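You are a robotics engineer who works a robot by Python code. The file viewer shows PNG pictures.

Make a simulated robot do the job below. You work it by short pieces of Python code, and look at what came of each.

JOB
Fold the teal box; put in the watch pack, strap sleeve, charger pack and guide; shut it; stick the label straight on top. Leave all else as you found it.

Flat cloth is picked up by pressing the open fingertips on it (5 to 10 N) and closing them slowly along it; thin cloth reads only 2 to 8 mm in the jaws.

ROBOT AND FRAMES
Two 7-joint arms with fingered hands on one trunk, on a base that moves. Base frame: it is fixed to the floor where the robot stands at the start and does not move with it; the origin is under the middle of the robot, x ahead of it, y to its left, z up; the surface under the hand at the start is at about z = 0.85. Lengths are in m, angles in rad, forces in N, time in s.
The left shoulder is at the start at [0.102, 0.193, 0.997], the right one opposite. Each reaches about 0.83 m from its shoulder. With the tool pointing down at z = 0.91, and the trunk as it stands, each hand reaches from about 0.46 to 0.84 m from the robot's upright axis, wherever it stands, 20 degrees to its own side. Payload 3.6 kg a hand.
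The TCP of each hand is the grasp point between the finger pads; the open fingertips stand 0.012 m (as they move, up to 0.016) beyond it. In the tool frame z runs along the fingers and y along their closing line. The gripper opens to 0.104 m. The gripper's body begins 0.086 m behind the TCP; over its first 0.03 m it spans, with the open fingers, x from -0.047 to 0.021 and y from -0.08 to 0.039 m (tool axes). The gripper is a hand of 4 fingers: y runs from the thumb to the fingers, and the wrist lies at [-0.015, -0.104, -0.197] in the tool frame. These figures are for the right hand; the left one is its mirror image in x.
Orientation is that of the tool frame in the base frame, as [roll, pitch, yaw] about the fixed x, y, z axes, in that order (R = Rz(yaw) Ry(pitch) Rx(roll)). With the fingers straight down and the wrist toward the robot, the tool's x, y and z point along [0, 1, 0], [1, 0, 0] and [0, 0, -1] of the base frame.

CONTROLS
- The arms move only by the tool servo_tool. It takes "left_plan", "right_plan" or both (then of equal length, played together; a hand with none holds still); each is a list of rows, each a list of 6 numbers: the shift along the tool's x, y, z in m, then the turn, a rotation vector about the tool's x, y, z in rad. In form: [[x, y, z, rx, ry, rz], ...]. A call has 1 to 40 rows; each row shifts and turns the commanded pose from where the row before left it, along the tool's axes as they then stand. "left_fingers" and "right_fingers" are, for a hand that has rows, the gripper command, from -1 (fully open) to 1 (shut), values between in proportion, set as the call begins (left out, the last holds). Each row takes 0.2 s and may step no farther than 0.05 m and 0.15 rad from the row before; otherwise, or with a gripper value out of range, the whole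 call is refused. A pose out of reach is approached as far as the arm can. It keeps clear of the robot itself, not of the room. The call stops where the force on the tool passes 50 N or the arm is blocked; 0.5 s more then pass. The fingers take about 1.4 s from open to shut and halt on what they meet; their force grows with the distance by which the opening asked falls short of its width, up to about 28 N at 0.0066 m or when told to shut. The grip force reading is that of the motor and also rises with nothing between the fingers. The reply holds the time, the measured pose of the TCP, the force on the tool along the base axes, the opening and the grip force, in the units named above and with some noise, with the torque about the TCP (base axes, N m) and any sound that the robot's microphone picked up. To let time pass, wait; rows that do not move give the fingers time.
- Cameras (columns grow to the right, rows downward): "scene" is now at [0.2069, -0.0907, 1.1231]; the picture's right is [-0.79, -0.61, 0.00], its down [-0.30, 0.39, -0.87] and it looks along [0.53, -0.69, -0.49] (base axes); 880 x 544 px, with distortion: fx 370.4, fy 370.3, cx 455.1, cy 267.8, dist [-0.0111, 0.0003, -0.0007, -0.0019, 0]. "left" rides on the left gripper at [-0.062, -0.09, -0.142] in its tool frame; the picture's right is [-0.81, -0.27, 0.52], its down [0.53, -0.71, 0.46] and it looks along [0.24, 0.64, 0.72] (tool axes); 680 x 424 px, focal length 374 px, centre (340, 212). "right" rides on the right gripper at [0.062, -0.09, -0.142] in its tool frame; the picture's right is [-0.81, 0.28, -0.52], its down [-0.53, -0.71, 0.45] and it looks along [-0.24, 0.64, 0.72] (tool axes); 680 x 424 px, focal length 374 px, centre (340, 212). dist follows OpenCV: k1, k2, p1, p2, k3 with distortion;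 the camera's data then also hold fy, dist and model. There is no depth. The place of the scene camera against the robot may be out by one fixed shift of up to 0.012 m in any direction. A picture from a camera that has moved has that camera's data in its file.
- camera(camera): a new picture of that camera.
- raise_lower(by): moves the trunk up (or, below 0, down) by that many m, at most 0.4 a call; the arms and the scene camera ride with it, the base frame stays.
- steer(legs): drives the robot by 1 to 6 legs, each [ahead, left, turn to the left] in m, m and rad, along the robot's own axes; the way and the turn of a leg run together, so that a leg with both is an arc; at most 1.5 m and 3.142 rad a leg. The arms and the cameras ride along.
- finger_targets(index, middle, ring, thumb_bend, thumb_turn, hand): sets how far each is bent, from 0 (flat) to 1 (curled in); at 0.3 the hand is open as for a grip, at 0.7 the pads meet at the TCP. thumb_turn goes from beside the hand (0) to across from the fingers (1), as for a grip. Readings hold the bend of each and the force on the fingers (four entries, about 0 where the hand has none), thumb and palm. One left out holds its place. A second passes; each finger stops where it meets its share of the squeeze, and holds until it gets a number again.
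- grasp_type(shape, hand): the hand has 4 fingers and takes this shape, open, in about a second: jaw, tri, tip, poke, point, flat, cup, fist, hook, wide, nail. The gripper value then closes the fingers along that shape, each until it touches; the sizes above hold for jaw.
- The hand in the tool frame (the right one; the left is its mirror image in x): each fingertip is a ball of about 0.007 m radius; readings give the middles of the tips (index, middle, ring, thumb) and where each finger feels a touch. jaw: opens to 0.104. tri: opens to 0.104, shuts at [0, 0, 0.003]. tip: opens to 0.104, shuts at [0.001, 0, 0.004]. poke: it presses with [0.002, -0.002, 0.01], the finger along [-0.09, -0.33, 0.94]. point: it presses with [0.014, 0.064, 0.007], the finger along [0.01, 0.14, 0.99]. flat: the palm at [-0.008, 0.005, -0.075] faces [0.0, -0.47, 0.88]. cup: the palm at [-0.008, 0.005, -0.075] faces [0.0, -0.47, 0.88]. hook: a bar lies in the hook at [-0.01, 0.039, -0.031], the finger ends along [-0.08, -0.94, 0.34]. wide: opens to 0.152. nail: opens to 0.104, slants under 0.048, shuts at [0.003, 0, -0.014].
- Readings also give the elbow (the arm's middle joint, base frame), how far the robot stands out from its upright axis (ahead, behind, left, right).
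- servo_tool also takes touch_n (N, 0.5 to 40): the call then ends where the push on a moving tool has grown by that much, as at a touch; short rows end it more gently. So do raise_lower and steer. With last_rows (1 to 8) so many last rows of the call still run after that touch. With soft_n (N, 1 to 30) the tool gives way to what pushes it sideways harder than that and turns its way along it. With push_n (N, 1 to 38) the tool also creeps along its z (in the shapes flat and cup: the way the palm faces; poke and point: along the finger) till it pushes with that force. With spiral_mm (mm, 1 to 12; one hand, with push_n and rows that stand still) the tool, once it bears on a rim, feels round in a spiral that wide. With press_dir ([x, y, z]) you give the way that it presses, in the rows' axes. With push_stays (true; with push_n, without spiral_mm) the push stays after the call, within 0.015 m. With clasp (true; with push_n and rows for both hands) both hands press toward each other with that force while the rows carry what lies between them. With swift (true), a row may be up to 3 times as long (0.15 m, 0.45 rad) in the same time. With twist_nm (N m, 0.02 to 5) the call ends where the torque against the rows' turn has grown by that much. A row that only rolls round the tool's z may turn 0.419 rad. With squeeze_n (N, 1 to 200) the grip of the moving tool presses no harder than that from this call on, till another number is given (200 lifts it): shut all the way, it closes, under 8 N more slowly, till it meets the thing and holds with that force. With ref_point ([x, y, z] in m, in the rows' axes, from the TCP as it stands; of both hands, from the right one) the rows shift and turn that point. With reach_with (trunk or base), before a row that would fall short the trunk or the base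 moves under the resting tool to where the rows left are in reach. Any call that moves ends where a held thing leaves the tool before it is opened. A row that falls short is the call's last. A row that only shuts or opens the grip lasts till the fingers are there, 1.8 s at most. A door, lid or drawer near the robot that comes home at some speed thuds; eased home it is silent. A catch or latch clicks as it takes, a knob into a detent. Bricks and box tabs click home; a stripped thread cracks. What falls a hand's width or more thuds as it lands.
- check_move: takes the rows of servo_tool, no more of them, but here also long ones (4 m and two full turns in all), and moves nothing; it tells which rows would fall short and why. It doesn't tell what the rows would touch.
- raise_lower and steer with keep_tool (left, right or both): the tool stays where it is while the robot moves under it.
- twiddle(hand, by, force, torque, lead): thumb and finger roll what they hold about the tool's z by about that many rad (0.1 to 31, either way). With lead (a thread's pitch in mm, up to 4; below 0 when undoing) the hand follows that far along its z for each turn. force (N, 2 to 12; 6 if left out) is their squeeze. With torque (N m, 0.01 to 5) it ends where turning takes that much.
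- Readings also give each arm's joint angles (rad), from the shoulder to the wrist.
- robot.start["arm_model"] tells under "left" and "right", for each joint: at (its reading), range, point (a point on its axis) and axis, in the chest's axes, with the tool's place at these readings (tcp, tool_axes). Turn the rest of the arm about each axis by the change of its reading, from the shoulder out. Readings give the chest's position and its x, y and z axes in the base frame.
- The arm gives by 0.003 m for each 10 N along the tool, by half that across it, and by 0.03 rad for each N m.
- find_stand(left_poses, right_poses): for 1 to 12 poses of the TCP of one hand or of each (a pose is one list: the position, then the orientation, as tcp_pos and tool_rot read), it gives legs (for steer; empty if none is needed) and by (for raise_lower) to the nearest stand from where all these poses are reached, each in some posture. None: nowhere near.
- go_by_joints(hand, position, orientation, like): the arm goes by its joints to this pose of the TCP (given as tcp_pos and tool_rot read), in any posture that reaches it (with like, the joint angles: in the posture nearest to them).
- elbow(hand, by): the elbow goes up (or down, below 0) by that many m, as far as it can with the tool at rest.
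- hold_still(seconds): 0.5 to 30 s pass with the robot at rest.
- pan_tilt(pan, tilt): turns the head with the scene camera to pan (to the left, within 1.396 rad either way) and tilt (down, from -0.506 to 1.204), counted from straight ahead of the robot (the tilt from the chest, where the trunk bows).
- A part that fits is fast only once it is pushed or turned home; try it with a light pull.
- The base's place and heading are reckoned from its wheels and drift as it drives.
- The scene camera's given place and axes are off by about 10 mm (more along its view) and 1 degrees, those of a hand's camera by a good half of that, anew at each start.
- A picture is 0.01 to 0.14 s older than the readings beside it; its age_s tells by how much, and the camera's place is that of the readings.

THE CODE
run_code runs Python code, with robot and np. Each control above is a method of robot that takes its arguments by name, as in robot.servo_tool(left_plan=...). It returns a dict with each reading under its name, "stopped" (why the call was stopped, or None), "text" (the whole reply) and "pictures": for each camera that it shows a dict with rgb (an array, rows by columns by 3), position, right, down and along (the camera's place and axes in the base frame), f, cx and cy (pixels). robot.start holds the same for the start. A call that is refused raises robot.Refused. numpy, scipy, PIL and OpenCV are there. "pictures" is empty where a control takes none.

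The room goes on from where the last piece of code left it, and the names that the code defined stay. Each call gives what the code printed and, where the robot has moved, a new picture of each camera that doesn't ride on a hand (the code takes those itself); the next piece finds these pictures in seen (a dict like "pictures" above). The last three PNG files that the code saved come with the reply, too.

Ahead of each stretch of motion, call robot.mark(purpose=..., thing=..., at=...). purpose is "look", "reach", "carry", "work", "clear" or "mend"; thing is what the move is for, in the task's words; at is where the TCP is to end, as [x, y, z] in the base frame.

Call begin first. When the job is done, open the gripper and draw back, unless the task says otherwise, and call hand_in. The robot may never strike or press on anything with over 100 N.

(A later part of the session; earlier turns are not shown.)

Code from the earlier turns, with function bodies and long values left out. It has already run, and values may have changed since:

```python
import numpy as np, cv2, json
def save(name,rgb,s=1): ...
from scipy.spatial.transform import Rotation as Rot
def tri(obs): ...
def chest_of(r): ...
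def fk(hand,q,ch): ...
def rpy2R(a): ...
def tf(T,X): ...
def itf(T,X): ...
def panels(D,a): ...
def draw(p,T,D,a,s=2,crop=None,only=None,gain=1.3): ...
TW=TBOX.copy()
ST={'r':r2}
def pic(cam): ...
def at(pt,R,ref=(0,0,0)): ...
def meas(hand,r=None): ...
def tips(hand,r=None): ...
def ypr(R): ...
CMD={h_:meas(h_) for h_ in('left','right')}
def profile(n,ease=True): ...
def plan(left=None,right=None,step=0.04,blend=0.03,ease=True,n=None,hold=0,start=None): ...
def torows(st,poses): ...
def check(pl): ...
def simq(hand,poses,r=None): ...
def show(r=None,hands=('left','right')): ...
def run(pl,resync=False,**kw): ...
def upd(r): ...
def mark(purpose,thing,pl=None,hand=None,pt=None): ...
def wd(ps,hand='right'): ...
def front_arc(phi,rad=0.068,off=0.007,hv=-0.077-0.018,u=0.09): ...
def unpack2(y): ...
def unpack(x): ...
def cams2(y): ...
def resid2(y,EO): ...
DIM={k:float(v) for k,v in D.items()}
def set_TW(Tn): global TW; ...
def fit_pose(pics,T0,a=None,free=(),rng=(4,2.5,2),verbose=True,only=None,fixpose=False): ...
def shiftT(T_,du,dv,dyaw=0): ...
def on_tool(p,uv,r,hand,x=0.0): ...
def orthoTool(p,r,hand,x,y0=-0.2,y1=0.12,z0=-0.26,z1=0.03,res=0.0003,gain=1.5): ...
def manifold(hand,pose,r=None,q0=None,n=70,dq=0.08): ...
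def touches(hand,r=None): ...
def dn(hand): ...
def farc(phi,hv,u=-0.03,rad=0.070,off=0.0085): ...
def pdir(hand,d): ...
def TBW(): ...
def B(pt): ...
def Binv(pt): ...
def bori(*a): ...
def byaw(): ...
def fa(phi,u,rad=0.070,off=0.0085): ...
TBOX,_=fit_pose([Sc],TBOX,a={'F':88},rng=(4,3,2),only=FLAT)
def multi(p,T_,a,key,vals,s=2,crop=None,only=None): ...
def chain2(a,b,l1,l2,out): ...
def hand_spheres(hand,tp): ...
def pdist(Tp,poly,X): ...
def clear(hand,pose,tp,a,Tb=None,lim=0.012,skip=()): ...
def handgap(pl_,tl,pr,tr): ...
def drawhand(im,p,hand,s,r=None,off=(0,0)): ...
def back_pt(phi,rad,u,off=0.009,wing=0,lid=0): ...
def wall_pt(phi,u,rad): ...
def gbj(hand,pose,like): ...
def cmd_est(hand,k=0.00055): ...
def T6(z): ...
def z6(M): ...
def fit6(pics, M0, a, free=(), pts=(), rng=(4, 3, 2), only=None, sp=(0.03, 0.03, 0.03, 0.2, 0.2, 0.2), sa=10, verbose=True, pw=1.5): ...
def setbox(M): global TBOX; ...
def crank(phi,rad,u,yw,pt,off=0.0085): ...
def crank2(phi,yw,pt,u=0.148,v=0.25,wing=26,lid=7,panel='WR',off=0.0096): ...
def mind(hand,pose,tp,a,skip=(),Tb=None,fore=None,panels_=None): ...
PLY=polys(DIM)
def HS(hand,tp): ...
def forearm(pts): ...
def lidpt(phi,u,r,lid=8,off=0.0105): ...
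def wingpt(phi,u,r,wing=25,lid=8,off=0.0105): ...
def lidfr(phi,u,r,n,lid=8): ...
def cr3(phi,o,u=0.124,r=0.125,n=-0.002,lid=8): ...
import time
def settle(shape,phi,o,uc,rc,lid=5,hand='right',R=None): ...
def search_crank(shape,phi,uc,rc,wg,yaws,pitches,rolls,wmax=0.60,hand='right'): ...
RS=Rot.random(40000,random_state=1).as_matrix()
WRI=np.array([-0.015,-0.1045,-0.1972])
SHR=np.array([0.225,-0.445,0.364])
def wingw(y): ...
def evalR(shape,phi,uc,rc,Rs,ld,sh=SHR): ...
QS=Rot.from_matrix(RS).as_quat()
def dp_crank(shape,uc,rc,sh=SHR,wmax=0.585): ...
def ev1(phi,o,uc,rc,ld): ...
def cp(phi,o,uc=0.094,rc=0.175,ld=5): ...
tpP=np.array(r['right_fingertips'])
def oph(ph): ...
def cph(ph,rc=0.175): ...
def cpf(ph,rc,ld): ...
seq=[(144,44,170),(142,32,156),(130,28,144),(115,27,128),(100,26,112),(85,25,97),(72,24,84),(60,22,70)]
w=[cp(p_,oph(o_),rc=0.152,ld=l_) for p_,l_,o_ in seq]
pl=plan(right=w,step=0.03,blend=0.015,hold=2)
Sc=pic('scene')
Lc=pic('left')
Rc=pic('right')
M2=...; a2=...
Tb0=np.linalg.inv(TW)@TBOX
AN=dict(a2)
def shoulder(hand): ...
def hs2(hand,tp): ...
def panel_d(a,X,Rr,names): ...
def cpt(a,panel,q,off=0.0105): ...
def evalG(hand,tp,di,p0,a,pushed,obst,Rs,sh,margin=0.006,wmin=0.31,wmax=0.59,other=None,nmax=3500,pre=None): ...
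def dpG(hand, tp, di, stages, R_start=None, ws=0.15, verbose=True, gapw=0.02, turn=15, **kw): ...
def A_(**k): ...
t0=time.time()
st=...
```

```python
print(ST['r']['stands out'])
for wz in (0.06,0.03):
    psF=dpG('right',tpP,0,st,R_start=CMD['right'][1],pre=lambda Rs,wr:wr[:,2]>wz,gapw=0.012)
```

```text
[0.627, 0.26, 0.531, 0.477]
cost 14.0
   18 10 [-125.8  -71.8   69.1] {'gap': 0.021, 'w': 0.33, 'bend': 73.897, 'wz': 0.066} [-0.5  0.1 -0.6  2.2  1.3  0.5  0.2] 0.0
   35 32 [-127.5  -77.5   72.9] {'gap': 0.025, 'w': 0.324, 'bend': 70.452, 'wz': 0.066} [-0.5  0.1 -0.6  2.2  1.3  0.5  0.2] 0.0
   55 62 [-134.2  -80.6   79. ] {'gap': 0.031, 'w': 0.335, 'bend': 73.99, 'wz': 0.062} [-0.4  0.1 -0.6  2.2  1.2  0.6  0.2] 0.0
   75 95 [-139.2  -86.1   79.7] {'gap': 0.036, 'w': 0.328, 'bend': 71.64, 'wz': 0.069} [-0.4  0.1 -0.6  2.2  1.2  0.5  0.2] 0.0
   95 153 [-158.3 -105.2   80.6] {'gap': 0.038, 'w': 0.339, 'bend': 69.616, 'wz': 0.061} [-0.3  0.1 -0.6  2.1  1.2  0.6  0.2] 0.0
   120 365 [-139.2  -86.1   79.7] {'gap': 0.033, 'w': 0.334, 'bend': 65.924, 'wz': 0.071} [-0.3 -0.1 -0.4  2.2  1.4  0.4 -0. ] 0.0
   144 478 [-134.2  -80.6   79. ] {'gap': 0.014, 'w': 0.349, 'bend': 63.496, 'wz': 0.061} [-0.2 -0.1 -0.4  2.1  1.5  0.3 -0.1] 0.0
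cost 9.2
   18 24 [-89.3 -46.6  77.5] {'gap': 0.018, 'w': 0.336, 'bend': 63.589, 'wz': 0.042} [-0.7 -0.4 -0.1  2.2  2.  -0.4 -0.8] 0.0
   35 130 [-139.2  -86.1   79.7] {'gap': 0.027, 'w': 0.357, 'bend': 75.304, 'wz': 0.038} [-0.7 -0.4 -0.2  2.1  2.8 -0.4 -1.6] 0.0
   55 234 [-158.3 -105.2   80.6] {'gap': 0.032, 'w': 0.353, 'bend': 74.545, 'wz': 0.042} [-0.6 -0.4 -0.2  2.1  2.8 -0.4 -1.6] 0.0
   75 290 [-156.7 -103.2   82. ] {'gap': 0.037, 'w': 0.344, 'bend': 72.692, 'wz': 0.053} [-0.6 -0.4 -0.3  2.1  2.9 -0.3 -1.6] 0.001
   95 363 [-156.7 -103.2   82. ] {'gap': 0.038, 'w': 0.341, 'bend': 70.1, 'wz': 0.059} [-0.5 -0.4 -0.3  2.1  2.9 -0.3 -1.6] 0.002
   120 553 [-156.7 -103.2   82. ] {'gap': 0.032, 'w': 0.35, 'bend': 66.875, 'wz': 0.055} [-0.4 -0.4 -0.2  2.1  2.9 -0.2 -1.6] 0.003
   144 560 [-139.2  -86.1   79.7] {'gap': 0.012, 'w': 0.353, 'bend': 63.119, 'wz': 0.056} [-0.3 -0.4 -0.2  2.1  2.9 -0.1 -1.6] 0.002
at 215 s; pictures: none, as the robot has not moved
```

```python
def near_o(o,deg):
    q0=Rot.from_matrix(bori(*o)).as_quat()
    return lambda Rs,wr:np.abs(Rot.from_matrix(Rs).as_quat()@q0)>np.cos(np.radians(deg/2))
st=[(ph,cpt(A_(F=ph),'F',(0.085,-0.0764-0.064)),A_(F=ph),('F','FR'),('lid','WR','BR','flap','SR')) for ph in (55,75,95,120,144)]
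psF=dpG('right',tpP,0,st,R_start=bori(55,45,10),ws=1,pre=near_o((55,30,10),40),gapw=0.012)
def report(hand,poses,tp,As,pushed=(),obst=None,skip=()):
    qs=simq(hand,poses)
    for ps,(q,e,pts),a in zip(poses,qs,As):
        print('  ',(Binv(ps[0]+ps[1]@tp[0])*1000).round(),ypr(ps[1]),mind(hand,ps,tp,a,fore=forearm(pts),panels_=pushed or ('base',)),mind(hand,ps,tp,a,fore=forearm(pts),panels_=obst,skip=skip) if obst else '',np.round(q,1),round(e,3),wd([ps],hand))
for o in ((55,45,10),(45,45,20),(50,50,0),(40,40,35)):
    print(o); ps=[at(cpt(A_(F=ph),'F',(0.085,-0.0764-0.064)),bori(*o),tpP[0]) for ph in (8,18,30,45)]
    report('right',ps,tpP,[A_(F=ph) for ph in (18,25,35,47)],pushed=('F','FR'))
```

```text
cost 1.6
   55 63 [45.7 50.8  9.3] {'gap': 0.013, 'w': 0.351, 'bend': 25.877, 'wz': 0.04} [-0.3  0.5 -0.   2.1  2.3 -0.6 -1.8] 0.0
   75 73 [45.7 50.8  9.3] {'gap': 0.018, 'w': 0.346, 'bend': 22.134, 'wz': 0.053} [-0.3  0.5 -0.   2.1  2.3 -0.5 -1.8] 0.0
   95 76 [45.7 50.8  9.3] {'gap': 0.02, 'w': 0.349, 'bend': 19.402, 'wz': 0.059} [-0.2  0.6 -0.1  2.1  2.3 -0.5 -1.7] 0.0
   120 160 [44.3 45.6  8.1] {'gap': 0.011, 'w': 0.344, 'bend': 10.47, 'wz': 0.078} [-0.1  0.7 -0.2  2.1  2.2 -0.3 -1.5] 0.0
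   144 173 [42.9 39.7 -0.2] {'gap': 0.009, 'w': 0.339, 'bend': 5.104, 'wz': 0.094} [ 0.1  1.  -0.4  2.1  2.1  0.  -1.4] 0.0
(55, 45, 10)
   [  85. -141.    2.] [53.6 45.  10. ] (np.float64(-4.2), 'index:F')  [-0.3  0.7 -0.1  2.   2.4 -0.6 -1.9] 0.0 [0.381]
   [  85. -141.   13.] [53.6 45.  10. ] (np.float64(-3.2), 'index_tip:F')  [-0.3  0.7 -0.1  2.   2.4 -0.6 -1.9] 0.0 [0.371]
   [  85. -137.   26.] [53.6 45.  10. ] (np.float64(-1.5), 'index_tip:F')  [-0.3  0.7 -0.1  2.1  2.4 -0.5 -1.9] 0.0 [0.361]
   [  85. -129.   41.] [53.6 45.  10. ] (np.float64(-0.8), 'index_tip:F')  [-0.3  0.8 -0.1  2.1  2.4 -0.5 -1.8] 0.0 [0.35]
(45, 45, 20)
   [  85. -141.    2.] [43.6 45.  20. ] (np.float64(-1.6), 'index:F')  [-0.4  0.5 -0.1  2.   2.3 -0.5 -1.8] 0.0 [0.371]
   [  85. -141.   13.] [43.6 45.  20. ] (np.float64(-1.1), 'index_tip:F')  [-0.4  0.5 -0.1  2.1  2.3 -0.5 -1.7] 0.0 [0.361]
   [  85. -137.   26.] [43.6 45.  20. ] (np.float64(0.7), 'index_tip:F')  [-0.4  0.5 -0.1  2.1  2.3 -0.5 -1.7] 0.0 [0.349]
   [  85. -129.   41.] [43.6 45.  20. ] (np.float64(1.0), 'index_tip:F')  [-0.4  0.6 -0.1  2.1  2.3 -0.4 -1.6] 0.0 [0.337]
(50, 50, 0)
   [  85. -141.    2.] [48.6 50.   0. ] (np.float64(1.7), 'index_tip:F')  [-0.3  0.4 -0.   1.9  2.3 -0.7 -2.1] 0.0 [0.388]
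   [  85. -141.   13.] [48.6 50.   0. ] (np.float64(1.9), 'index_tip:F')  [-0.3  0.4 -0.   2.   2.3 -0.7 -2.1] 0.0 [0.378]
   [  85. -137.   26.] [48.6 50.   0. ] (np.float64(3.0), 'index_tip:F')  [-0.3  0.5 -0.   2.   2.3 -0.6 -2.1] 0.0 [0.366]
   [  85. -129.   41.] [48.6 50.   0. ] (np.float64(2.2), 'index_tip:F')  [-0.3  0.5 -0.   2.1  2.3 -0.6 -2. ] 0.0 [0.355]
(40, 40, 35)
   [  85. -141.    2.] [38.6 40.  35. ] (np.float64(-3.2), 'index:F')  [-0.4  0.5 -0.1  2.1  2.3 -0.4 -1.5] 0.0 [0.36]
   [  85. -141.   13.] [38.6 40.  35. ] (np.float64(-2.9), 'index:F')  [-0.4  0.6 -0.1  2.1  2.3 -0.4 -1.5] 0.0 [0.349]
   [  85. -137.   26.] [38.6 40.  35. ] (np.float64(-1.1), 'index_tip:F')  [-0.4  0.6 -0.1  2.1  2.3 -0.4 -1.4] 0.0 [0.338]
   [  85. -129.   41.] [38.6 40.  35. ] (np.float64(-0.4), 'index_tip:F')  [-0.4  0.7 -0.1  2.2  2.3 -0.3 -1.4] 0.0 [0.326]
at 215 s; pictures: none, as the robot has not moved
```

```python
IP=tpP[0].copy()
def tp_(pt,o): return at(B(pt),bori(*o),IP)
def fw(ph,o,rad=0.065,u=-0.035): return at(cpt(A_(F=ph),'F',(u,-0.0764-rad)),bori(*o),IP)
print(Binv(tips('right')[0]).round(3))
wA=[tp_([0.215,0.125,0.145],(64,28,21)),tp_([0.225,-0.06,0.12],(60,36,12)),tp_([0.04,-0.19,0.045],(57,49,0)),tp_([-0.015,-0.163,0.000],(56,51,-2)),fw(8,(56,51,-2))]
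arc=[(18,(56,51,-2)),(32,(56,51,-2)),(46,(56,50,-1)),(60,(56,49,0)),(75,(56,47,1)),(90,(56,45,2)),(105,(56,42,2)),(120,(56,38,1)),(134,(56,34,0)),(148,(56,30,0))]
wB=[fw(ph,o,rad=np.interp(ph,[60,148],[0.067,0.062])) for ph,o in arc]
plA=plan(right=wA,step=0.04,blend=0.03); check(plA)
ALL=('F','FR','FL','lid','WR','BR','flap','SR','R2R','Bk')
report('right',plA['right'],tpP,[AN]*99,pushed=ALL)
report('right',wB,tpP,[A_(F=min(ph,144)) for ph,o in arc],pushed=('F','FR'),obst=('lid','WR','BR','flap','SR','R2R','Bk'))
pl=plan(right=wA+wB,step=0.04,blend=0.012); check(pl)
```

```text
[0.09  0.138 0.141]
right 19 every row is in reach | right fingertips at the last pose, as now bent (base frame): [[0.446, -0.185, 0.851], [0.354, -0.175, 0.834], [0.343, -0.187, 0.836], [0.409, -0.166, 0.843]]
   [105. 136. 142.] [64.  26.1 23.2] (np.float64(57.7), 'thumb:WR')  [ 1.3  0.8 -0.8  1.3  2.1 -1.1 -0.8] 0.0 [0.519]
   [131. 134. 143.] [63.6 26.5 22.6] (np.float64(65.7), 'thumb:BR')  [ 1.2  0.9 -0.8  1.2  2.2 -1.1 -0.9] 0.0 [0.521]
   [169. 130. 144.] [63.2 27.2 21.9] (np.float64(73.9), 'index_tip:BR')  [ 1.2  0.9 -0.7  1.2  2.2 -1.2 -1. ] 0.0 [0.527]
   [206. 124. 145.] [62.7 27.9 21.1] (np.float64(82.4), 'index_tip:BR')  [ 1.2  1.  -0.7  1.2  2.2 -1.2 -1. ] 0.0 [0.533]
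   [217.  90. 140.] [61.9 29.5 19.2] (np.float64(69.8), 'index_tip:WR')  [ 1.   1.1 -0.6  1.4  2.3 -1.1 -1.1] 0.0 [0.504]
   [219.  53. 135.] [61.2 31.1 17.4] (np.float64(46.7), 'index_tip:WR')  [ 0.8  1.2 -0.5  1.5  2.5 -1.  -1.2] 0.0 [0.471]
   [221.  15. 130.] [60.3 32.7 15.6] (np.float64(44.1), 'index_tip:WR')  [ 0.5  1.3 -0.4  1.7  2.7 -0.8 -1.4] 0.0 [0.441]
   [223. -22. 125.] [59.5 34.4 13.8] (np.float64(62.3), 'index_tip:WR')  [-0.1  1.4  0.1  1.8  2.9 -0.8 -1.6] 0.0 [0.414]
   [221. -59. 119.] [58.6 36.1 11.9] (np.float64(88.1), 'index_tip:WR')  [-0.5  1.3  0.4  1.9  2.8 -0.7 -1.6] 0.0 [0.389]
   [194. -82. 107.] [58.3 38.2  9.9] (np.float64(84.3), 'thumb:FR')  [-0.5  1.2  0.3  2.   2.8 -0.6 -1.7] 0.0 [0.366]
   [ 165. -102.   96.] [57.9 40.2  8. ] (np.float64(55.4), 'thumb:FR')  [-0.5  1.1  0.2  2.1  2.7 -0.6 -1.8] 0.0 [0.348]
   [ 135. -123.   84.] [57.5 42.2  6.1] (np.float64(38.1), 'thumb:FR')  [-0.4  1.   0.1  2.2  2.7 -0.5 -1.9] 0.0 [0.334]
   [ 106. -143.   72.] [57.  44.3  4.2] (np.float64(28.5), 'ring:FR')  [-0.4  0.9  0.   2.2  2.6 -0.5 -2. ] 0.0 [0.327]
   [  77. -163.   60.] [56.4 46.3  2.4] (np.float64(22.6), 'ring:FR')  [-0.4  0.8 -0.1  2.2  2.5 -0.4 -2.1] 0.0 [0.325]
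   [  48. -183.   48.] [55.8 48.4  0.5] (np.float64(31.4), 'index_tip:F')  [-0.4  0.7 -0.2  2.2  2.5 -0.5 -2.2] 0.0 [0.33]
   [  19. -180.   28.] [55.2 49.8 -0.8] (np.float64(21.0), 'index_tip:F')  [-0.3  0.6 -0.3  2.1  2.4 -0.5 -2.3] 0.0 [0.35]
   [  -8. -166.    7.] [54.7 50.7 -1.7] (np.float64(14.3), 'ring:F')  [-0.2  0.5 -0.4  2.   2.4 -0.5 -2.3] 0.0 [0.376]
   [ -27. -150.    1.] [54.6 51.  -2. ] (np.float64(-1.4), 'palm:F')  [-0.1  0.5 -0.4  1.9  2.4 -0.4 -2.3] 0.0 [0.386]
   [ -35. -142.    2.] [54.6 51.  -2. ] (np.float64(-9.2), 'palm:F')  [-0.1  0.5 -0.4  1.9  2.4 -0.4 -2.3] 0.0 [0.389]
   [ -35. -143.   14.] [54.6 51.  -2. ] (np.float64(-8.4), 'ring:F') (np.float64(87.5), 'palm:SR') [-0.1  0.3 -0.3  2.   2.  -0.5 -2. ] 0.0 [0.377]
   [ -35. -139.   30.] [54.6 51.  -2. ] (np.float64(-5.3), 'ring:F') (np.float64(89.1), 'palm:SR') [-0.1  0.4 -0.3  2.   2.  -0.5 -1.9] 0.0 [0.363]
   [ -35. -130.   44.] [54.6 50.  -1. ] (np.float64(-2.5), 'ring:F') (np.float64(87.5), 'ring_tip:SR') [-0.1  0.5 -0.4  2.1  1.9 -0.4 -1.8] 0.0 [0.349]
   [ -35. -119.   56.] [54.6 49.   0. ] (np.float64(0.0), 'index_tip:F') (np.float64(84.0), 'ring_tip:SR') [-0.   0.5 -0.4  2.1  1.8 -0.3 -1.6] 0.0 [0.339]
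   [ -35. -104.   64.] [54.6 47.   1. ] (np.float64(0.0), 'index_tip:F') (np.float64(56.7), 'index_tip:table') [ 0.1  0.7 -0.6  2.2  1.6 -0.1 -1.2] 0.0 [0.331]
   [-35. -87.  68.] [54.6 45.   2. ] (np.float64(0.0), 'index_tip:F') (np.float64(44.5), 'ring:table') [ 0.1  0.7 -0.5  2.2  1.2 -0.2 -0.8] 0.0 [0.329]
   [-35. -70.  68.] [54.6 42.   2. ] (np.float64(-0.0), 'index_tip:F') (np.float64(41.5), 'thumb:table') [ 0.2  0.6 -0.4  2.2  1.1 -0.4 -0.7] 0.0 [0.329]
   [-35. -54.  63.] [54.6 38.   1. ] (np.float64(-0.0), 'index_tip:F') (np.float64(41.0), 'thumb:table') [ 0.2  0.5 -0.4  2.2  1.  -0.5 -0.6] 0.0 [0.329]
   [-35. -40.  55.] [54.6 34.   0. ] (np.float64(-0.0), 'index_tip:F') (np.float64(37.3), 'thumb:table') [ 0.3  0.5 -0.4  2.2  0.9 -0.6 -0.5] 0.0 [0.332]
   [-35. -29.  45.] [54.6 30.   0. ] (np.float64(-4.4), 'index_tip:F') (np.float64(30.9), 'thumb:table') [ 0.3  0.5 -0.4  2.1  0.9 -0.7 -0.5] 0.0 [0.338]
right 23 every row is in reach | right fingertips at the last pose, as now bent (base frame): [[0.47, -0.295, 0.894], [0.378, -0.285, 0.909], [0.368, -0.297, 0.912], [0.433, -0.276, 0.902]]
at 218 s; pictures: scene
```

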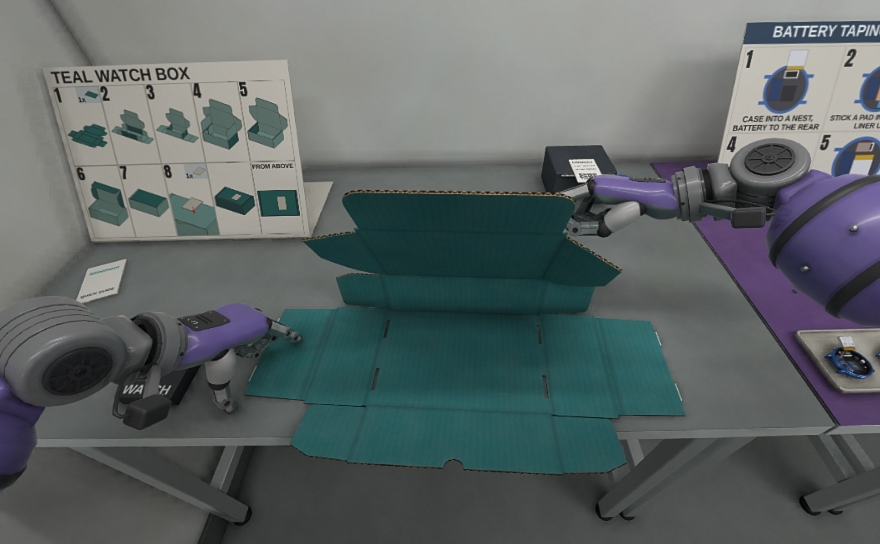

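```python
def pre_f(Rs,wr):
    sh=SHR; w=np.linalg.norm(wr-sh,axis=1); d0=(wr-sh)/w[:,None]; ax=Rs@np.array([0,0.46,0.888])
    return (wr[:,2]>-0.03)&(wr[:,0]>0.2)&(ax[:,0]<-0.5)
for u_ in (-0.035,0.04):
    st=[(ph,cpt(A_(F=ph),'F',(u_,-0.0764-0.067),off=0.0105+(0.008 if ph<20 else 0.004 if ph<40 else 0)),A_(F=ph),('F','FR'),('lid','WR','BR','flap','SR')) for ph in (18,35,55,75,95,120,144)]
    psF=dpG('right',tpP,0,st,R_start=bori(50,50,10),ws=0.3,pre=pre_f,gapw=0.010,wmin=0.335,margin=0.003)
```

```text
cost 7.9
   18 16 [ 48.   64.2 -36.9] {'gap': 0.004, 'w': 0.414, 'bend': 36.712, 'wz': -0.029} [-0.1  0.1 -0.1  1.8  2.1 -0.8 -2.8] 0.0
   35 35 [ 45.   68.  -28.8] {'gap': 0.011, 'w': 0.413, 'bend': 39.747, 'wz': -0.028} [-0.1  0.1 -0.1  1.8  2.2 -0.9 -2.7] 0.0
   55 15 [ 45.   68.  -28.8] {'gap': 0.012, 'w': 0.397, 'bend': 35.383, 'wz': -0.006} [-0.1  0.1 -0.2  1.9  2.2 -0.8 -2.7] 0.0
   75 11 [ 48.   62.4 -25.7] {'gap': 0.008, 'w': 0.374, 'bend': 25.099, 'wz': 0.026} [-0.1  0.2 -0.2  2.   2.1 -0.6 -2.4] 0.0
   95 12 [ 52.7  51.1 -20. ] {'gap': 0.005, 'w': 0.34, 'bend': 7.523, 'wz': 0.074} [ 0.1  0.6 -0.5  2.1  1.8 -0.2 -1.8] 0.0
   120 16 [ 50.2  50.7 -29.7] {'gap': 0.008, 'w': 0.349, 'bend': 9.842, 'wz': 0.076} [ 0.3  0.7 -0.7  2.1  1.7  0.  -1.7] 0.0
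   144 49 [ 58.6  35.2 -17.5] {'gap': 0.007, 'w': 0.342, 'bend': 21.022, 'wz': 0.121} [ 1.   1.  -1.4  2.1  2.6  0.3 -2.1] 0.0
cost 1.3
   18 109 [36.8 55.1  6.6] {'gap': 0.015, 'w': 0.39, 'bend': 43.629, 'wz': -0.021} [-0.4 -0.   0.   1.9  2.2 -0.8 -2.1] 0.0
   35 148 [36.8 55.1  6.6] {'gap': 0.019, 'w': 0.368, 'bend': 40.901, 'wz': 0.002} [-0.4  0.   0.   2.   2.1 -0.7 -2.1] 0.0
   55 151 [36.8 55.1  6.6] {'gap': 0.021, 'w': 0.349, 'bend': 36.569, 'wz': 0.025} [-0.4  0.1 -0.   2.1  2.1 -0.6 -2. ] 0.0
   75 165 [36.8 55.1  6.6] {'gap': 0.025, 'w': 0.341, 'bend': 32.295, 'wz': 0.038} [-0.3  0.1 -0.   2.1  2.  -0.5 -1.9] 0.0
   95 167 [36.8 55.1  6.6] {'gap': 0.029, 'w': 0.343, 'bend': 28.182, 'wz': 0.044} [-0.2  0.2 -0.1  2.1  2.  -0.5 -1.8] 0.0
   120 144 [33.9 53.8  6. ] {'gap': 0.016, 'w': 0.348, 'bend': 26.211, 'wz': 0.045} [-0.2  0.2 -0.1  2.1  1.9 -0.3 -1.7] 0.0
   144 155 [29.7 45.3  7.8] {'gap': 0.009, 'w': 0.335, 'bend': 23.263, 'wz': 0.067} [ 0.1  0.7 -0.6  2.2  2.   0.3 -1.5] 0.0
at 218 s; pictures: none, as the robot has not moved
```

```python
r=ST['r']; Rt=rpy2R(r['right_tool_rot']); pt0=np.array(r['right_tcp_pos'])
for nm,s_,c_ in (('mcp',(604.3,229),(378,270)),('ip',(575,229.7),(341,228))):
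    X,e=tri([(Sc,s_),(Rc,c_)]); print(nm,(Rt.T@(X-pt0)*1000).round(),np.round(e,4))
C,Rr,N=HS('right',tpP); print((C[N=='thumb']*1000).round()[[0,-1]],(C[N=='thenar']*1000).round()[[0,-1]])
```

```text
mcp [ 15. -20. -52.] [0.0002 0.0002]
ip [ 24.   6. -29.] [0.0001 0.0001]
[[  9.  -8. -55.]
 [ 14.   7. -27.]] [[  5. -24. -84.]
 [  7. -16. -71.]]
at 218 s; pictures: none, as the robot has not moved
```

```python
_hs={}
def HS(hand,tp):
    k=(hand,tuple(np.round(np.ravel(tp),4)))
    if k not in _hs:
        C,Rr,N=hand_spheres(hand,tp); sx=1 if hand=='right' else -1
        if np.array(tp)[3][1]>0.015:
            kp=~np.isin(N,['thenar','thumb','thumb_tip']); S=[]
            cm=np.array([3,-29,-94.]); mc=np.array([15,-20,-52.]); ip=np.array([19,6,-29.]); t=np.array(tp)[3]*1000*[sx,1,1]
            for a,b,r0,r1,nm,n in((cm+(mc-cm)*.2,cm+(mc-cm)*.7,17,15,'thenar',4),(mc,ip,11.5,9.5,'thumb',6),(ip,t,9,7.5,'thumb_tip',5)):
                for s in np.linspace(0,1,n): S.append(((a+(b-a)*s)*[sx,1,1]/1000,(r0+(r1-r0)*s)/1000,nm))
            C=np.r_[C[kp],[s[0] for s in S]]; Rr=np.r_[Rr[kp],[s[1] for s in S]]; N=np.r_[N[kp],[s[2] for s in S]]
        _hs[k]=(C,Rr,N)
    return _hs[k]
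def fw(ph,o,rad=0.068,u=0.04): return at(cpt(A_(F=ph),'F',(u,-0.0764-rad)),bori(*o),IP)
o0=(40,54,6)
wA=[tp_([0.215,0.125,0.145],(64,28,21)),tp_([0.225,-0.06,0.12],(56,36,14)),tp_([0.10,-0.19,0.05],(44,50,8)),tp_([0.055,-0.166,0.002],o0),fw(8,o0,0.065)]
arc=[(18,o0),(32,o0),(46,o0),(60,o0),(75,o0),(90,(41,54,6)),(105,(42,53,6)),(120,(43,51,5)),(134,(45,48,4)),(148,(47,44,3))]
wB=[fw(ph,o,rad=np.interp(ph,[18,60,148],[0.065,0.069,0.064])) for ph,o in arc]
plA=plan(right=wA,step=0.04,blend=0.03)
report('right',plA['right'][8:],tpP,[AN]*99,pushed=ALL)
report('right',wB,tpP,[A_(F=min(ph,144)) for ph,o in arc],pushed=('F','FR'),obst=('F','FR','lid','WR','BR','flap','SR','R2R','Bk'),skip=('index_tip',))
pl=plan(right=wA+wB,step=0.04,blend=0.012); check(pl)
```

```text
[223. -57. 120.] [54.7 36.  14.1] (np.float64(86.9), 'index_tip:WR')  [-0.6  1.3  0.5  2.   2.8 -0.7 -1.6] 0.0 [0.38]
   [202. -83. 108.] [52.5 38.4 12.7] (np.float64(86.4), 'ring:R2R')  [-0.6  1.1  0.4  2.1  2.8 -0.6 -1.7] 0.0 [0.355]
   [ 179. -107.   95.] [50.4 41.  11.5] (np.float64(61.7), 'thumb:FR')  [-0.6  1.   0.3  2.2  2.7 -0.5 -1.8] 0.0 [0.337]
   [ 156. -131.   82.] [48.2 43.6 10.3] (np.float64(50.5), 'index_tip:FR')  [-0.6  0.9  0.2  2.2  2.7 -0.5 -1.9] 0.0 [0.325]
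   [ 133. -155.   69.] [45.9 46.2  9.3] (np.float64(36.1), 'index_tip:FR')  [-0.6  0.7  0.1  2.2  2.6 -0.5 -2. ] 0.0 [0.322]
   [ 110. -179.   56.] [43.6 48.8  8.4] (np.float64(32.7), 'index_tip:F')  [-0.6  0.5  0.1  2.2  2.6 -0.5 -2.2] 0.0 [0.328]
   [  85. -182.   34.] [41.3 51.3  7.3] (np.float64(24.6), 'index_tip:F')  [-0.5  0.4 -0.   2.1  2.5 -0.6 -2.3] 0.0 [0.349]
   [  62. -169.   10.] [39.3 53.3  6.3] (np.float64(15.5), 'index_tip:F')  [-0.4  0.3 -0.1  2.   2.5 -0.6 -2.4] 0.0 [0.378]
   [  46. -152.    2.] [38.6 54.   6. ] (np.float64(11.3), 'index_tip:F')  [-0.4  0.3 -0.1  1.9  2.5 -0.6 -2.4] 0.0 [0.389]
   [  40. -142.    2.] [38.6 54.   6. ] (np.float64(6.2), 'index_tip:F')  [-0.3  0.3 -0.1  1.9  2.5 -0.6 -2.4] 0.0 [0.391]
   [  40. -141.   13.] [38.6 54.   6. ] (np.float64(-4.0), 'index_tip:F') (np.float64(5.4), 'index:F') [-0.4  0.1  0.   2.   2.1 -0.7 -2.1] 0.0 [0.38]
   [  40. -138.   29.] [38.6 54.   6. ] (np.float64(-0.4), 'index_tip:F') (np.float64(9.2), 'index:F') [-0.4  0.1 -0.   2.   2.1 -0.7 -2. ] 0.0 [0.364]
   [  40. -131.   44.] [38.6 54.   6. ] (np.float64(0.0), 'index_tip:F') (np.float64(13.3), 'index:F') [-0.4  0.1 -0.   2.1  2.1 -0.6 -2. ] 0.0 [0.351]
   [  40. -120.   58.] [38.6 54.   6. ] (np.float64(0.0), 'index_tip:F') (np.float64(17.2), 'index:F') [-0.3  0.1 -0.   2.1  2.  -0.6 -1.9] 0.0 [0.341]
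   [  40. -104.   66.] [38.6 54.   6. ] (np.float64(0.0), 'index_tip:F') (np.float64(19.9), 'index:F') [-0.3  0.2 -0.1  2.2  2.  -0.5 -1.8] 0.0 [0.337]
   [ 40. -87.  70.] [39.6 54.   6. ] (np.float64(0.0), 'index_tip:F') (np.float64(22.3), 'index:F') [-0.2  0.2 -0.1  2.1  2.  -0.5 -1.7] 0.0 [0.339]
   [ 40. -69.  70.] [40.6 53.   6. ] (np.float64(-0.0), 'index_tip:F') (np.float64(19.4), 'ring:F') [-0.2  0.3 -0.1  2.1  1.9 -0.4 -1.6] 0.0 [0.344]
   [ 40. -53.  65.] [41.6 51.   5. ] (np.float64(-0.0), 'index_tip:F') (np.float64(10.4), 'ring:F') [-0.1  0.4 -0.2  2.1  1.9 -0.3 -1.5] 0.0 [0.349]
   [ 40. -39.  57.] [43.6 48.   4. ] (np.float64(0.0), 'index_tip:F') (np.float64(2.9), 'ring:FR') [-0.   0.5 -0.2  2.1  1.8 -0.3 -1.4] 0.0 [0.355]
   [ 40. -28.  46.] [45.6 44.   3. ] (np.float64(-4.5), 'index_tip:F') (np.float64(-4.0), 'ring:FR') [ 0.1  0.7 -0.3  2.1  1.7 -0.2 -1.2] 0.0 [0.36]
right 22 every row is in reach | right fingertips at the last pose, as now bent (base frame): [[0.397, -0.313, 0.896], [0.308, -0.288, 0.887], [0.295, -0.298, 0.888], [0.363, -0.288, 0.893]]
at 220 s; pictures: scene
```

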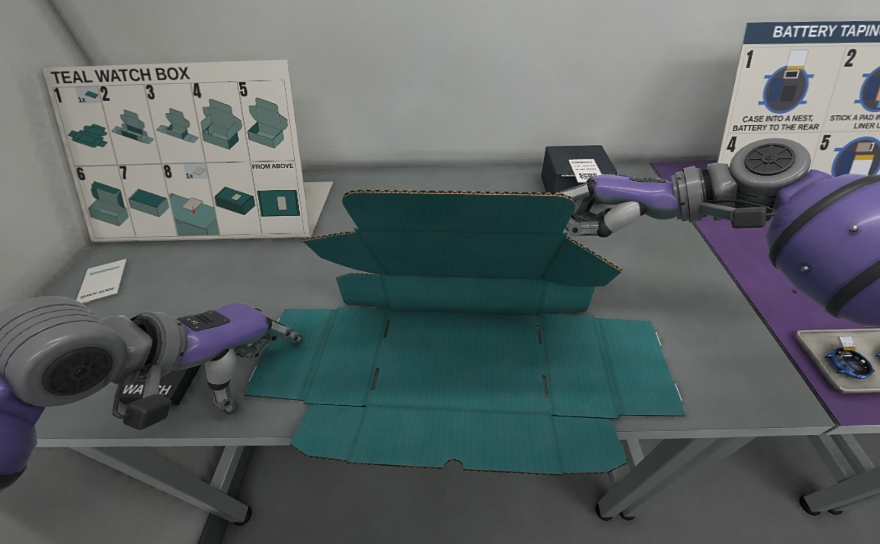

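```python
base=[fw(ph,o) for ph,o in arc[:6]]
out=[]
for yw in (20,30,40,50,60,70,80):
  for pt in (20,30,40,50):
    for rl in (-30,-15,0,15):
        o=(yw,pt,rl); om=tuple((np.array(o)+np.array((41,54,6)))/2)
        ps=base+[fw(118,om,0.066),fw(146,o,0.064)]
        if wd(ps[-1:])[0]<0.31: continue
        qs=simq('right',ps); a=A_(F=144,FR=-16)
        d=mind('right',ps[-1],tpP,a,fore=forearm(qs[-1][2]),panels_=('F','FR','lid','WR'),skip=('index_tip',))
        d2=mind('right',ps[-2],tpP,A_(F=118),panels_=('F','FR','lid','WR'),skip=('index_tip',))
        if d[0]>7 and d2[0]>7: out.append((o,d,d2,np.round(qs[-2][0][4:],1),np.round(qs[-1][0][4:],1),wd(ps[-1:])))
for x in out: print(x)
```

```text
((20, 40, 15), (np.float64(16.7), 'ring:F'), (np.float64(27.7), 'ring:F'), array([ 2. ,  0.2, -1.5]), array([ 2.2,  0.6, -1.7]), array([0.315]))
((20, 50, -15), (np.float64(7.4), 'thumb:F'), (np.float64(25.6), 'ring:F'), array([ 1.8, -0.2, -1.8]), array([ 1.4, -0.1, -1.8]), array([0.341]))
((20, 50, 0), (np.float64(9.2), 'thumb:table'), (np.float64(24.6), 'ring:F'), array([ 1.8, -0.2, -1.7]), array([ 1.7, -0. , -1.7]), array([0.347]))
((30, 40, 0), (np.float64(17.0), 'ring:F'), (np.float64(23.3), 'ring:F'), array([ 1.9,  0.2, -1.5]), array([ 2.3,  0.5, -1.8]), array([0.313]))
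((30, 40, 15), (np.float64(10.3), 'ring:F'), (np.float64(22.5), 'ring:F'), array([ 1.9,  0.2, -1.3]), array([ 2.3,  0.4, -1.5]), array([0.322]))
((40, 30, 15), (np.float64(10.7), 'ring:FR'), (np.float64(20.0), 'ring:F'), array([ 2.1,  0.3, -1.3]), array([ 2.7,  0.4, -1.6]), array([0.314]))
((40, 40, -30), (np.float64(10.5), 'thumb:F'), (np.float64(20.4), 'ring:FR'), array([ 1.3, -0.2, -1.2]), array([ 0.8, -0.4, -1.2]), array([0.312]))
((40, 40, -15), (np.float64(12.2), 'thumb:F'), (np.float64(18.8), 'ring:FR'), array([ 1.3, -0.2, -1.1]), array([ 0.9, -0.5, -1. ]), array([0.318]))
((40, 40, 0), (np.float64(8.4), 'ring:FR'), (np.float64(17.6), 'ring:F'), array([ 1.7,  0.1, -1.3]), array([ 2.3,  0.4, -1.6]), array([0.327]))
((50, 20, 15), (np.float64(8.9), 'ring:FR'), (np.float64(16.8), 'ring:FR'), array([ 2.3,  0.3, -1.4]), array([ 2.8,  0.2, -1.4]), array([0.328]))
((50, 30, 0), (np.float64(9.5), 'ring:FR'), (np.float64(15.3), 'ring:FR'), array([ 1.2, -0.4, -0.8]), array([ 1. , -0.7, -0.6]), array([0.32]))
((60, 20, 0), (np.float64(10.7), 'ring:FR'), (np.float64(12.3), 'ring:FR'), array([ 1.2, -0.4, -0.6]), array([ 1.1, -0.9, -0.4]), array([0.329]))
((60, 30, -30), (np.float64(11.6), 'thumb:F'), (np.float64(12.6), 'ring:FR'), array([ 1.2, -0.2, -1. ]), array([ 0.9, -0.5, -0.9]), array([0.316]))
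((60, 30, -15), (np.float64(10.0), 'ring:FR'), (np.float64(10.6), 'ring:FR'), array([ 1.3, -0.2, -0.9]), array([ 1.1, -0.6, -0.8]), array([0.33]))
((70, 20, -30), (np.float64(16.6), 'thumb:F'), (np.float64(10.5), 'ring:FR'), array([ 1.2, -0.4, -0.8]), array([ 0.9, -0.7, -0.8]), array([0.31]))
((70, 20, -15), (np.float64(15.9), 'ring:FR'), (np.float64(8.0), 'ring:FR'), array([ 1.3, -0.3, -0.7]), array([ 1.1, -0.8, -0.7]), array([0.332]))
at 220 s; pictures: none, as the robot has not moved
```

```python
arc=[(18,o0),(32,o0),(46,o0),(60,o0),(75,o0),(90,(42,52,4)),(105,(44,48,0)),(120,(46,43,-5)),(134,(48,38,-9)),(147,(50,34,-12))]
wB=[fw(ph,o,rad=np.interp(ph,[18,60,148],[0.065,0.069,0.064])) for ph,o in arc]
plA=plan(right=wA,step=0.04,blend=0.03); 
mark('reach','teal box: front wall',plA)
r=run(plA); show(hands=('right',))
if not r['stopped']:
    pl=plan(right=wB,step=0.022,blend=0.01,hold=5); check(pl)
    mark('work','teal box: fold the front wall over',pl)
    r=run(pl); show()
Sc=pic('scene');Lc=pic('left');Rc=pic('right')
M2,a2=fit6([Sc,Lc,Rc],Tb0,A_(F=142,FR=-10,FL=-10),free=('F','Bk','lid','FL','FR'),rng=(10,8,6,3,2),sp=(.005,.005,.001,.05,.01,.01),sa=15)
save('a.png',draw(Sc,TW@M2,DIM,a2,s=3,crop=(240,700,170,490)));save('b.png',draw(Lc,TW@M2,DIM,a2,s=1.5));save('c.png',draw(Rc,TW@M2,DIM,a2,s=1.5))
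```

```text
t 224.4 stopped: None {'left_still pressing with': 20, 'left_touch': [[-0.0029, 0.0613, 0.0079], None, None, [-0.0061, -0.0615, 0.0088]], "right joints allow a turn about the tool's z of": [0.175, -4.712]}
  right tcp [  80.9 -222.9  -48.8] cmd err [-5.3 -0.4  1. ] ypr [38.2 54.1  5.9] F [ 1.2  0.7 -0.2] gap 0.0001 ff [0.0, 0.0, 0.0, 0.0, 0.0, 0.0] bend [0.29, 1.0, 1.0, 0.98, 0.87]
     tips [[50.9, -199.4, 2.7], [122.7, -254.8, -21.7], [137.6, -250.9, -23.3], [72.1, -234.2, -6.2]] elbow [ 268. -637.  119.] q [-0.34  0.11 -0.04  1.94  2.24 -0.66 -2.18]
right 19 every row is in reach | right fingertips at the last pose, as now bent (base frame): [[0.397, -0.312, 0.896], [0.307, -0.29, 0.909], [0.296, -0.3, 0.915], [0.363, -0.289, 0.899]]
t 228.8 stopped: None {'left_mean force': [-0.84, -2.78, 19.76], 'left_still pressing with': 20, 'left_touch': [[-0.0036, 0.0621, 0.0071], None, None, [-0.0055, -0.0618, 0.0087]], 'right_mean force': [-0.03, 3.53, 2.69], 'right_touch': [[0.0096, 0.0674, 0.006], None, None, None], "right joints allow a turn about the tool's z of": [2.443, -4.712]}
  left tcp [-241.   -86.6   10. ] cmd err [0.6 2.2 2.4] ypr [-25.9   1.1   1.5] F [ 3.   2.2 20.3] gap 0.0867 ff [14.7, 0.0, 0.1, 0.0, 5.2, 0.0] bend [0.32, 0.93, 0.95, 0.38, 0.97]
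     tips [[-215.7, -34.8, 9.6], [-250.2, -88.4, 57.8], [-265.8, -83.5, 65.6], [-264.3, -137.7, 8.2]] elbow [-421. -438.  194.] q [ 0.49  1.01 -0.3   2.07  0.91 -1.01  0.08]
  right tcp [ 110.3 -104.2   16.7] cmd err [-2.  -0.1  1.6] ypr [ 48.7  34.5 -11.9] F [-0.5 -3.7  3.4] gap 0.0961 ff [4.3, 0.0, 0.0, 0.0, 0.1, 0.0] bend [0.29, 1.0, 1.0, 0.98, 0.87]
     tips [[58.7, -85.4, 48.1], [139.8, -128.8, 61.7], [153.1, -122.5, 66.5], [85.2, -116.7, 51.8]] elbow [ 490. -374.  213.] q [ 0.69  1.12 -1.08  2.22  2.52  0.34 -1.91]
base at [ 23.1 -22.7   2.5] yaw,roll,pitch [ 6.5  0.1 -0.3] {'F': 113.6, 'Bk': 85.1, 'lid': 28.6, 'FL': 0.1, 'FR': -10.0} n [132, 19, 36] rms 0.92
at 230 s; pictures: scene, a.png, b.png, c.png
```

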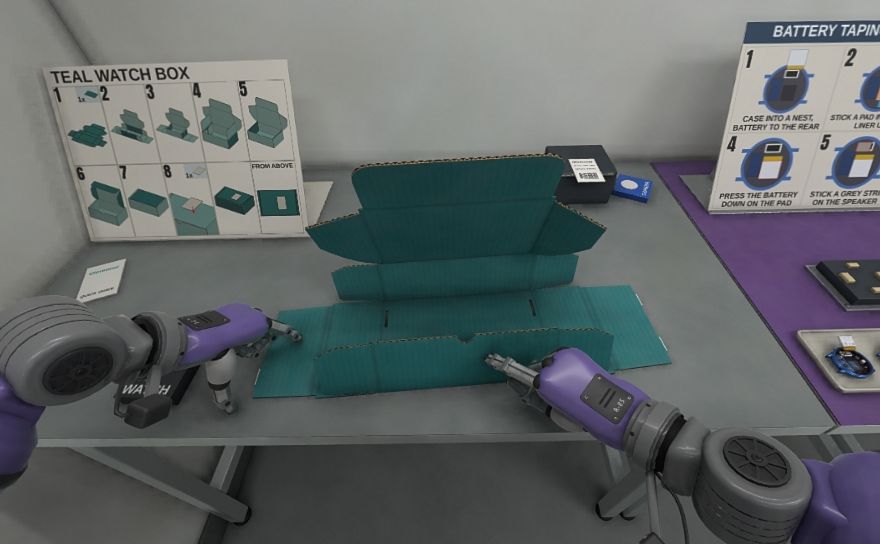

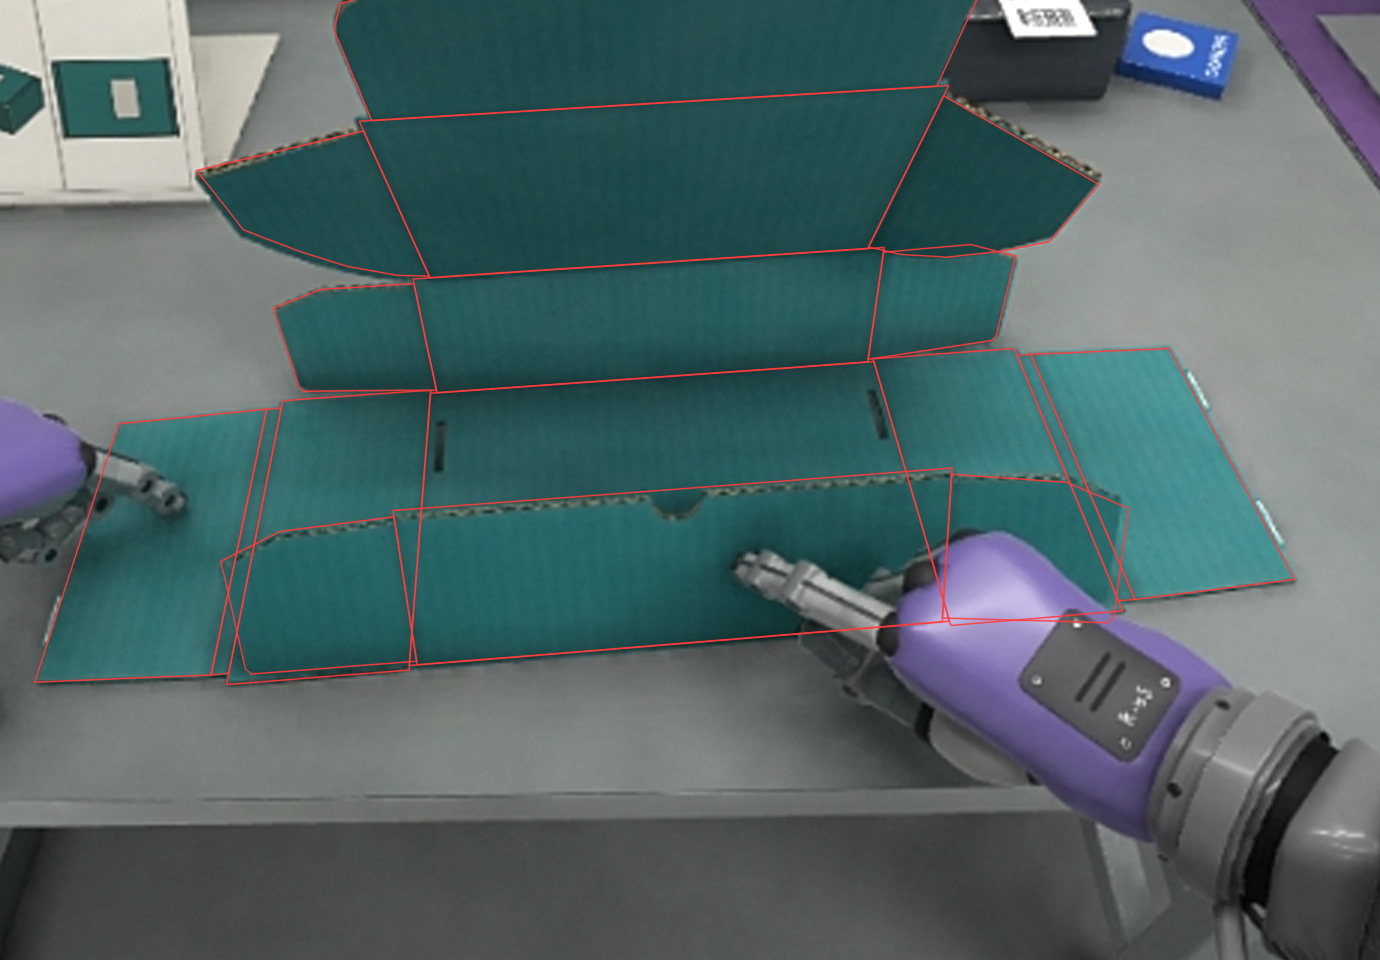

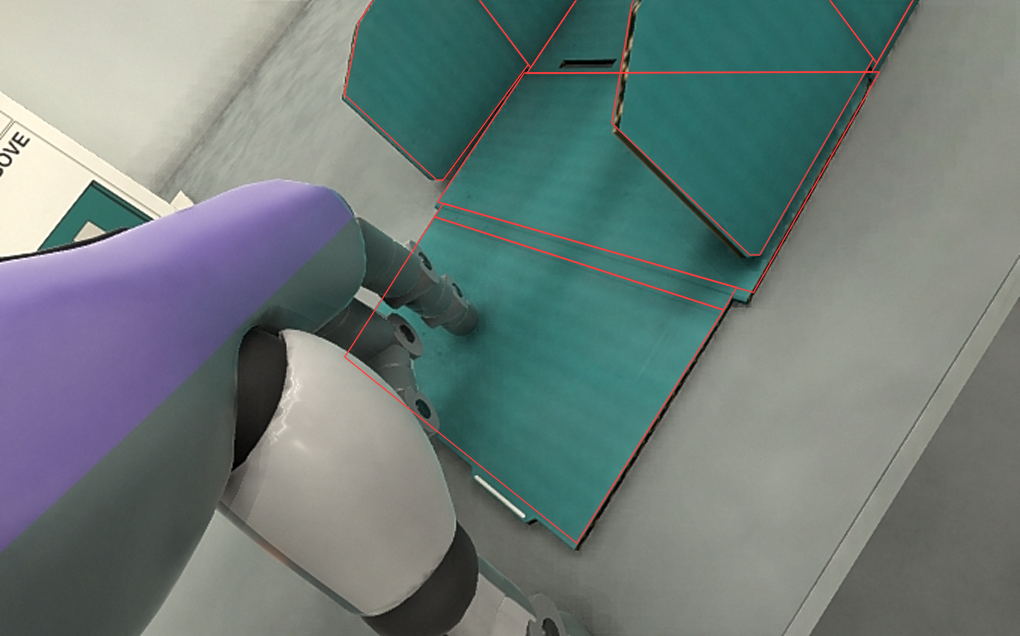

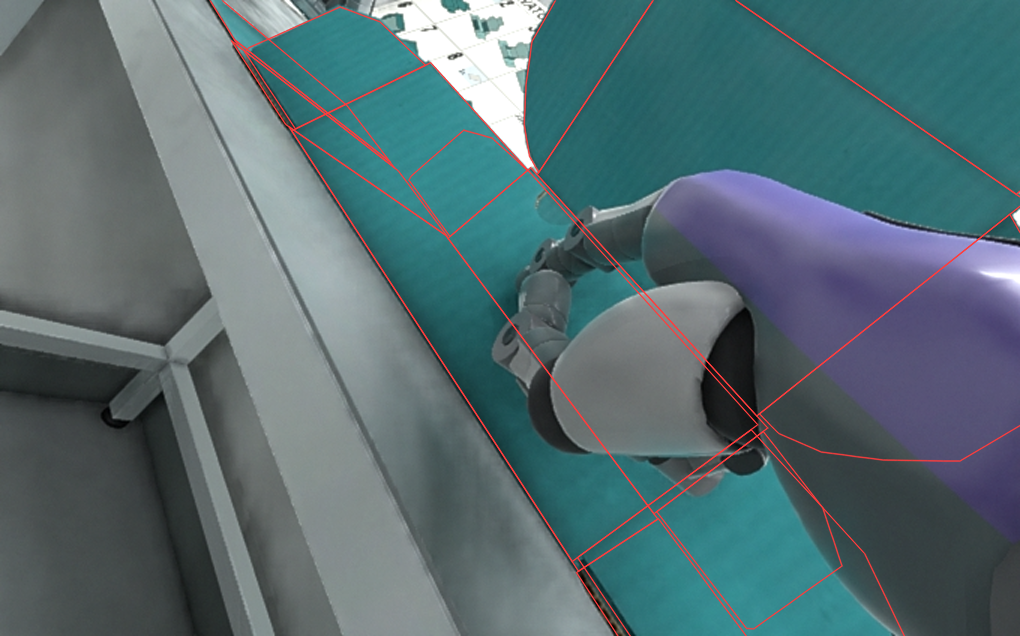

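```python
setbox(M2); Tb0=np.linalg.inv(TW)@TBOX; AN.update(Bk=a2['Bk'],lid=a2['lid'])
Pn=panels(DIM,A_(F=113.6)); Tf=TBW()@T6([0,0,0.003,0,0,0])@Pn['F']; loc=itf(Tf,tips('right')[0]); print(loc*1000, byaw())
uc=loc[0]; r0=-loc[1]-0.0764
arc=[(122,(43,33,-11),r0-0.002),(131,(44,31,-10),r0-0.004),(140,(45,29,-9),r0-0.005),(149,(46,27,-8),r0-0.005)]
wB=[fw(ph,o,rad=rd,u=uc) for ph,o,rd in arc]
report('right',wB,tpP,[A_(F=min(ph,144),FR=-12) for ph,o,rd in arc],pushed=('F','FR'),obst=('F','FR','lid','WR','BR','flap','SR','R2R','Bk'),skip=('index_tip',))
pl=plan(right=wB,step=0.009,blend=0.004,hold=6); check(pl)
```

```text
[  28.3994 -121.7043   -8.8786] 6.4677949692228465
   [ 28. -62.  45.] [ 49.5  33.  -11. ] (np.float64(0.0), 'index_tip:F') (np.float64(28.1), 'ring:F') [ 0.8  1.1 -1.1  2.2  2.6  0.3 -1.9] 0.0 [0.323]
   [ 28. -57.  41.] [ 50.5  31.  -10. ] (np.float64(-0.0), 'index_tip:F') (np.float64(26.2), 'thumb:table') [ 0.9  1.1 -1.2  2.2  2.7  0.3 -2. ] 0.0 [0.326]
   [ 28. -52.  37.] [51.5 29.  -9. ] (np.float64(-0.0), 'index_tip:F') (np.float64(24.4), 'thumb:table') [ 1.   1.1 -1.3  2.2  2.8  0.3 -2.1] 0.0 [0.331]
   [ 28. -47.  33.] [52.5 27.  -8. ] (np.float64(-3.6), 'index_tip:F') (np.float64(21.7), 'ring:F') [ 1.2  1.1 -1.5  2.2  2.9  0.3 -2. ] 0.0 [0.336]
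right 13 every row is in reach | right fingertips at the last pose, as now bent (base frame): [[0.405, -0.328, 0.882], [0.316, -0.313, 0.904], [0.306, -0.324, 0.91], [0.37, -0.308, 0.891]]
at 232 s; pictures: scene
```

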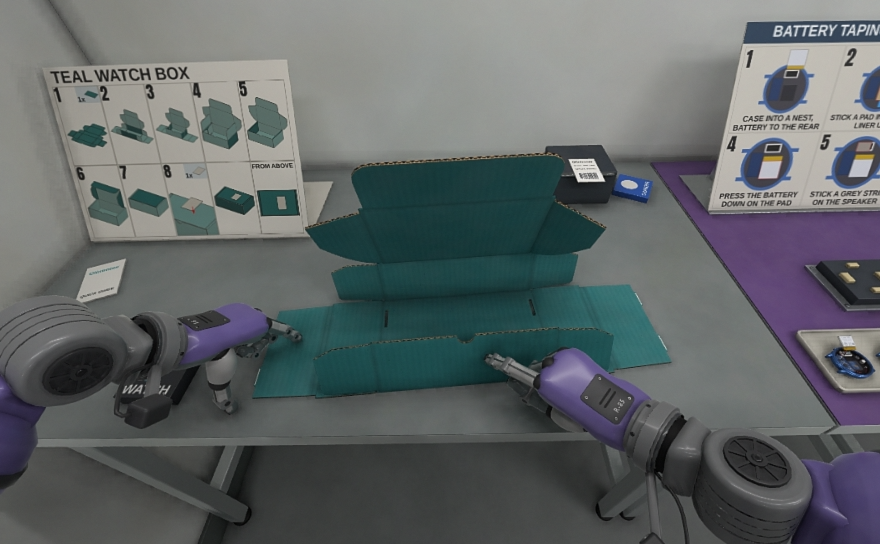

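```python
arc=[(122,(42.5,34,-12),r0-0.002),(131,(42.5,33,-12),r0-0.004),(140,(42.5,32,-12),r0-0.005),(150,(42.5,31,-12),r0-0.005)]
wB=[fw(ph,o,rad=rd,u=uc) for ph,o,rd in arc]
pl=plan(right=wB,step=0.008,blend=0.004,hold=6)
mark('work','teal box: fold the front wall over',pl)
r=run(pl); show()
Sc=pic('scene');Lc=pic('left');Rc=pic('right')
M2,a2=fit6([Sc,Lc,Rc],Tb0,A_(F=138,FR=-8,FL=-8),free=('F','Bk','lid','FL','FR'),rng=(10,8,6,3,2),sp=(.005,.005,.001,.05,.01,.01),sa=15)
save('a.png',draw(Sc,TW@M2,DIM,a2,s=3,crop=(240,700,170,490)));save('b.png',draw(Lc,TW@M2,DIM,a2,s=1.5))
```

```text
t 234.8 stopped: None {'left_mean force': [-0.17, -1.95, 19.99], 'left_still pressing with': 20, 'left_touch': [[-0.0024, 0.0621, 0.0085], None, None, [-0.0042, -0.0625, 0.0082]], 'right_mean force': [-1.79, 3.47, 4.17], 'right_touch': [[0.0116, 0.0703, 0.0037], None, None, None], "right joints allow a turn about the tool's z of": [2.793, -4.712]}
  left tcp [-241.4  -86.7   10. ] cmd err [0.2 2.1 2.4] ypr [-26.2   1.1   1.5] F [ 1.1  1.2 20.7] gap 0.0854 ff [15.3, 0.1, 0.0, 0.0, 4.3, 0.0] bend [0.33, 0.93, 0.95, 0.38, 0.98]
     tips [[-216.6, -36.0, 8.8], [-250.5, -88.5, 57.8], [-266.1, -83.5, 65.6], [-266.6, -136.8, 7.9]] elbow [-423. -439.  194.] q [ 0.49  1.01 -0.3   2.07  0.91 -1.    0.08]
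  right tcp [108.5 -84.3   5.3] cmd err [-0.5  2.5  2. ] ypr [ 48.8  31.7 -12.3] F [-0.8 -2.9  5.2] gap 0.0961 ff [5.2, 0.0, 0.0, 0.0, 0.0, 0.0] bend [0.28, 1.0, 1.0, 0.98, 0.87]
     tips [[54.1, -65.1, 36.1], [136.1, -107.9, 52.1], [149.2, -101.6, 57.3], [81.9, -95.8, 39.7]] elbow [ 483. -350.  214.] q [ 0.84  1.09 -1.2   2.16  2.67  0.36 -2.  ]
base at [ 21.8 -18.3   1.5] yaw,roll,pitch [ 7.4  0.2 -0.4] {'F': 136.5, 'Bk': 85.0, 'lid': 28.3, 'FL': -1.5, 'FR': -1.8} n [127, 22, 28] rms 0.78
at 236 s; pictures: scene, a.png, b.png
```

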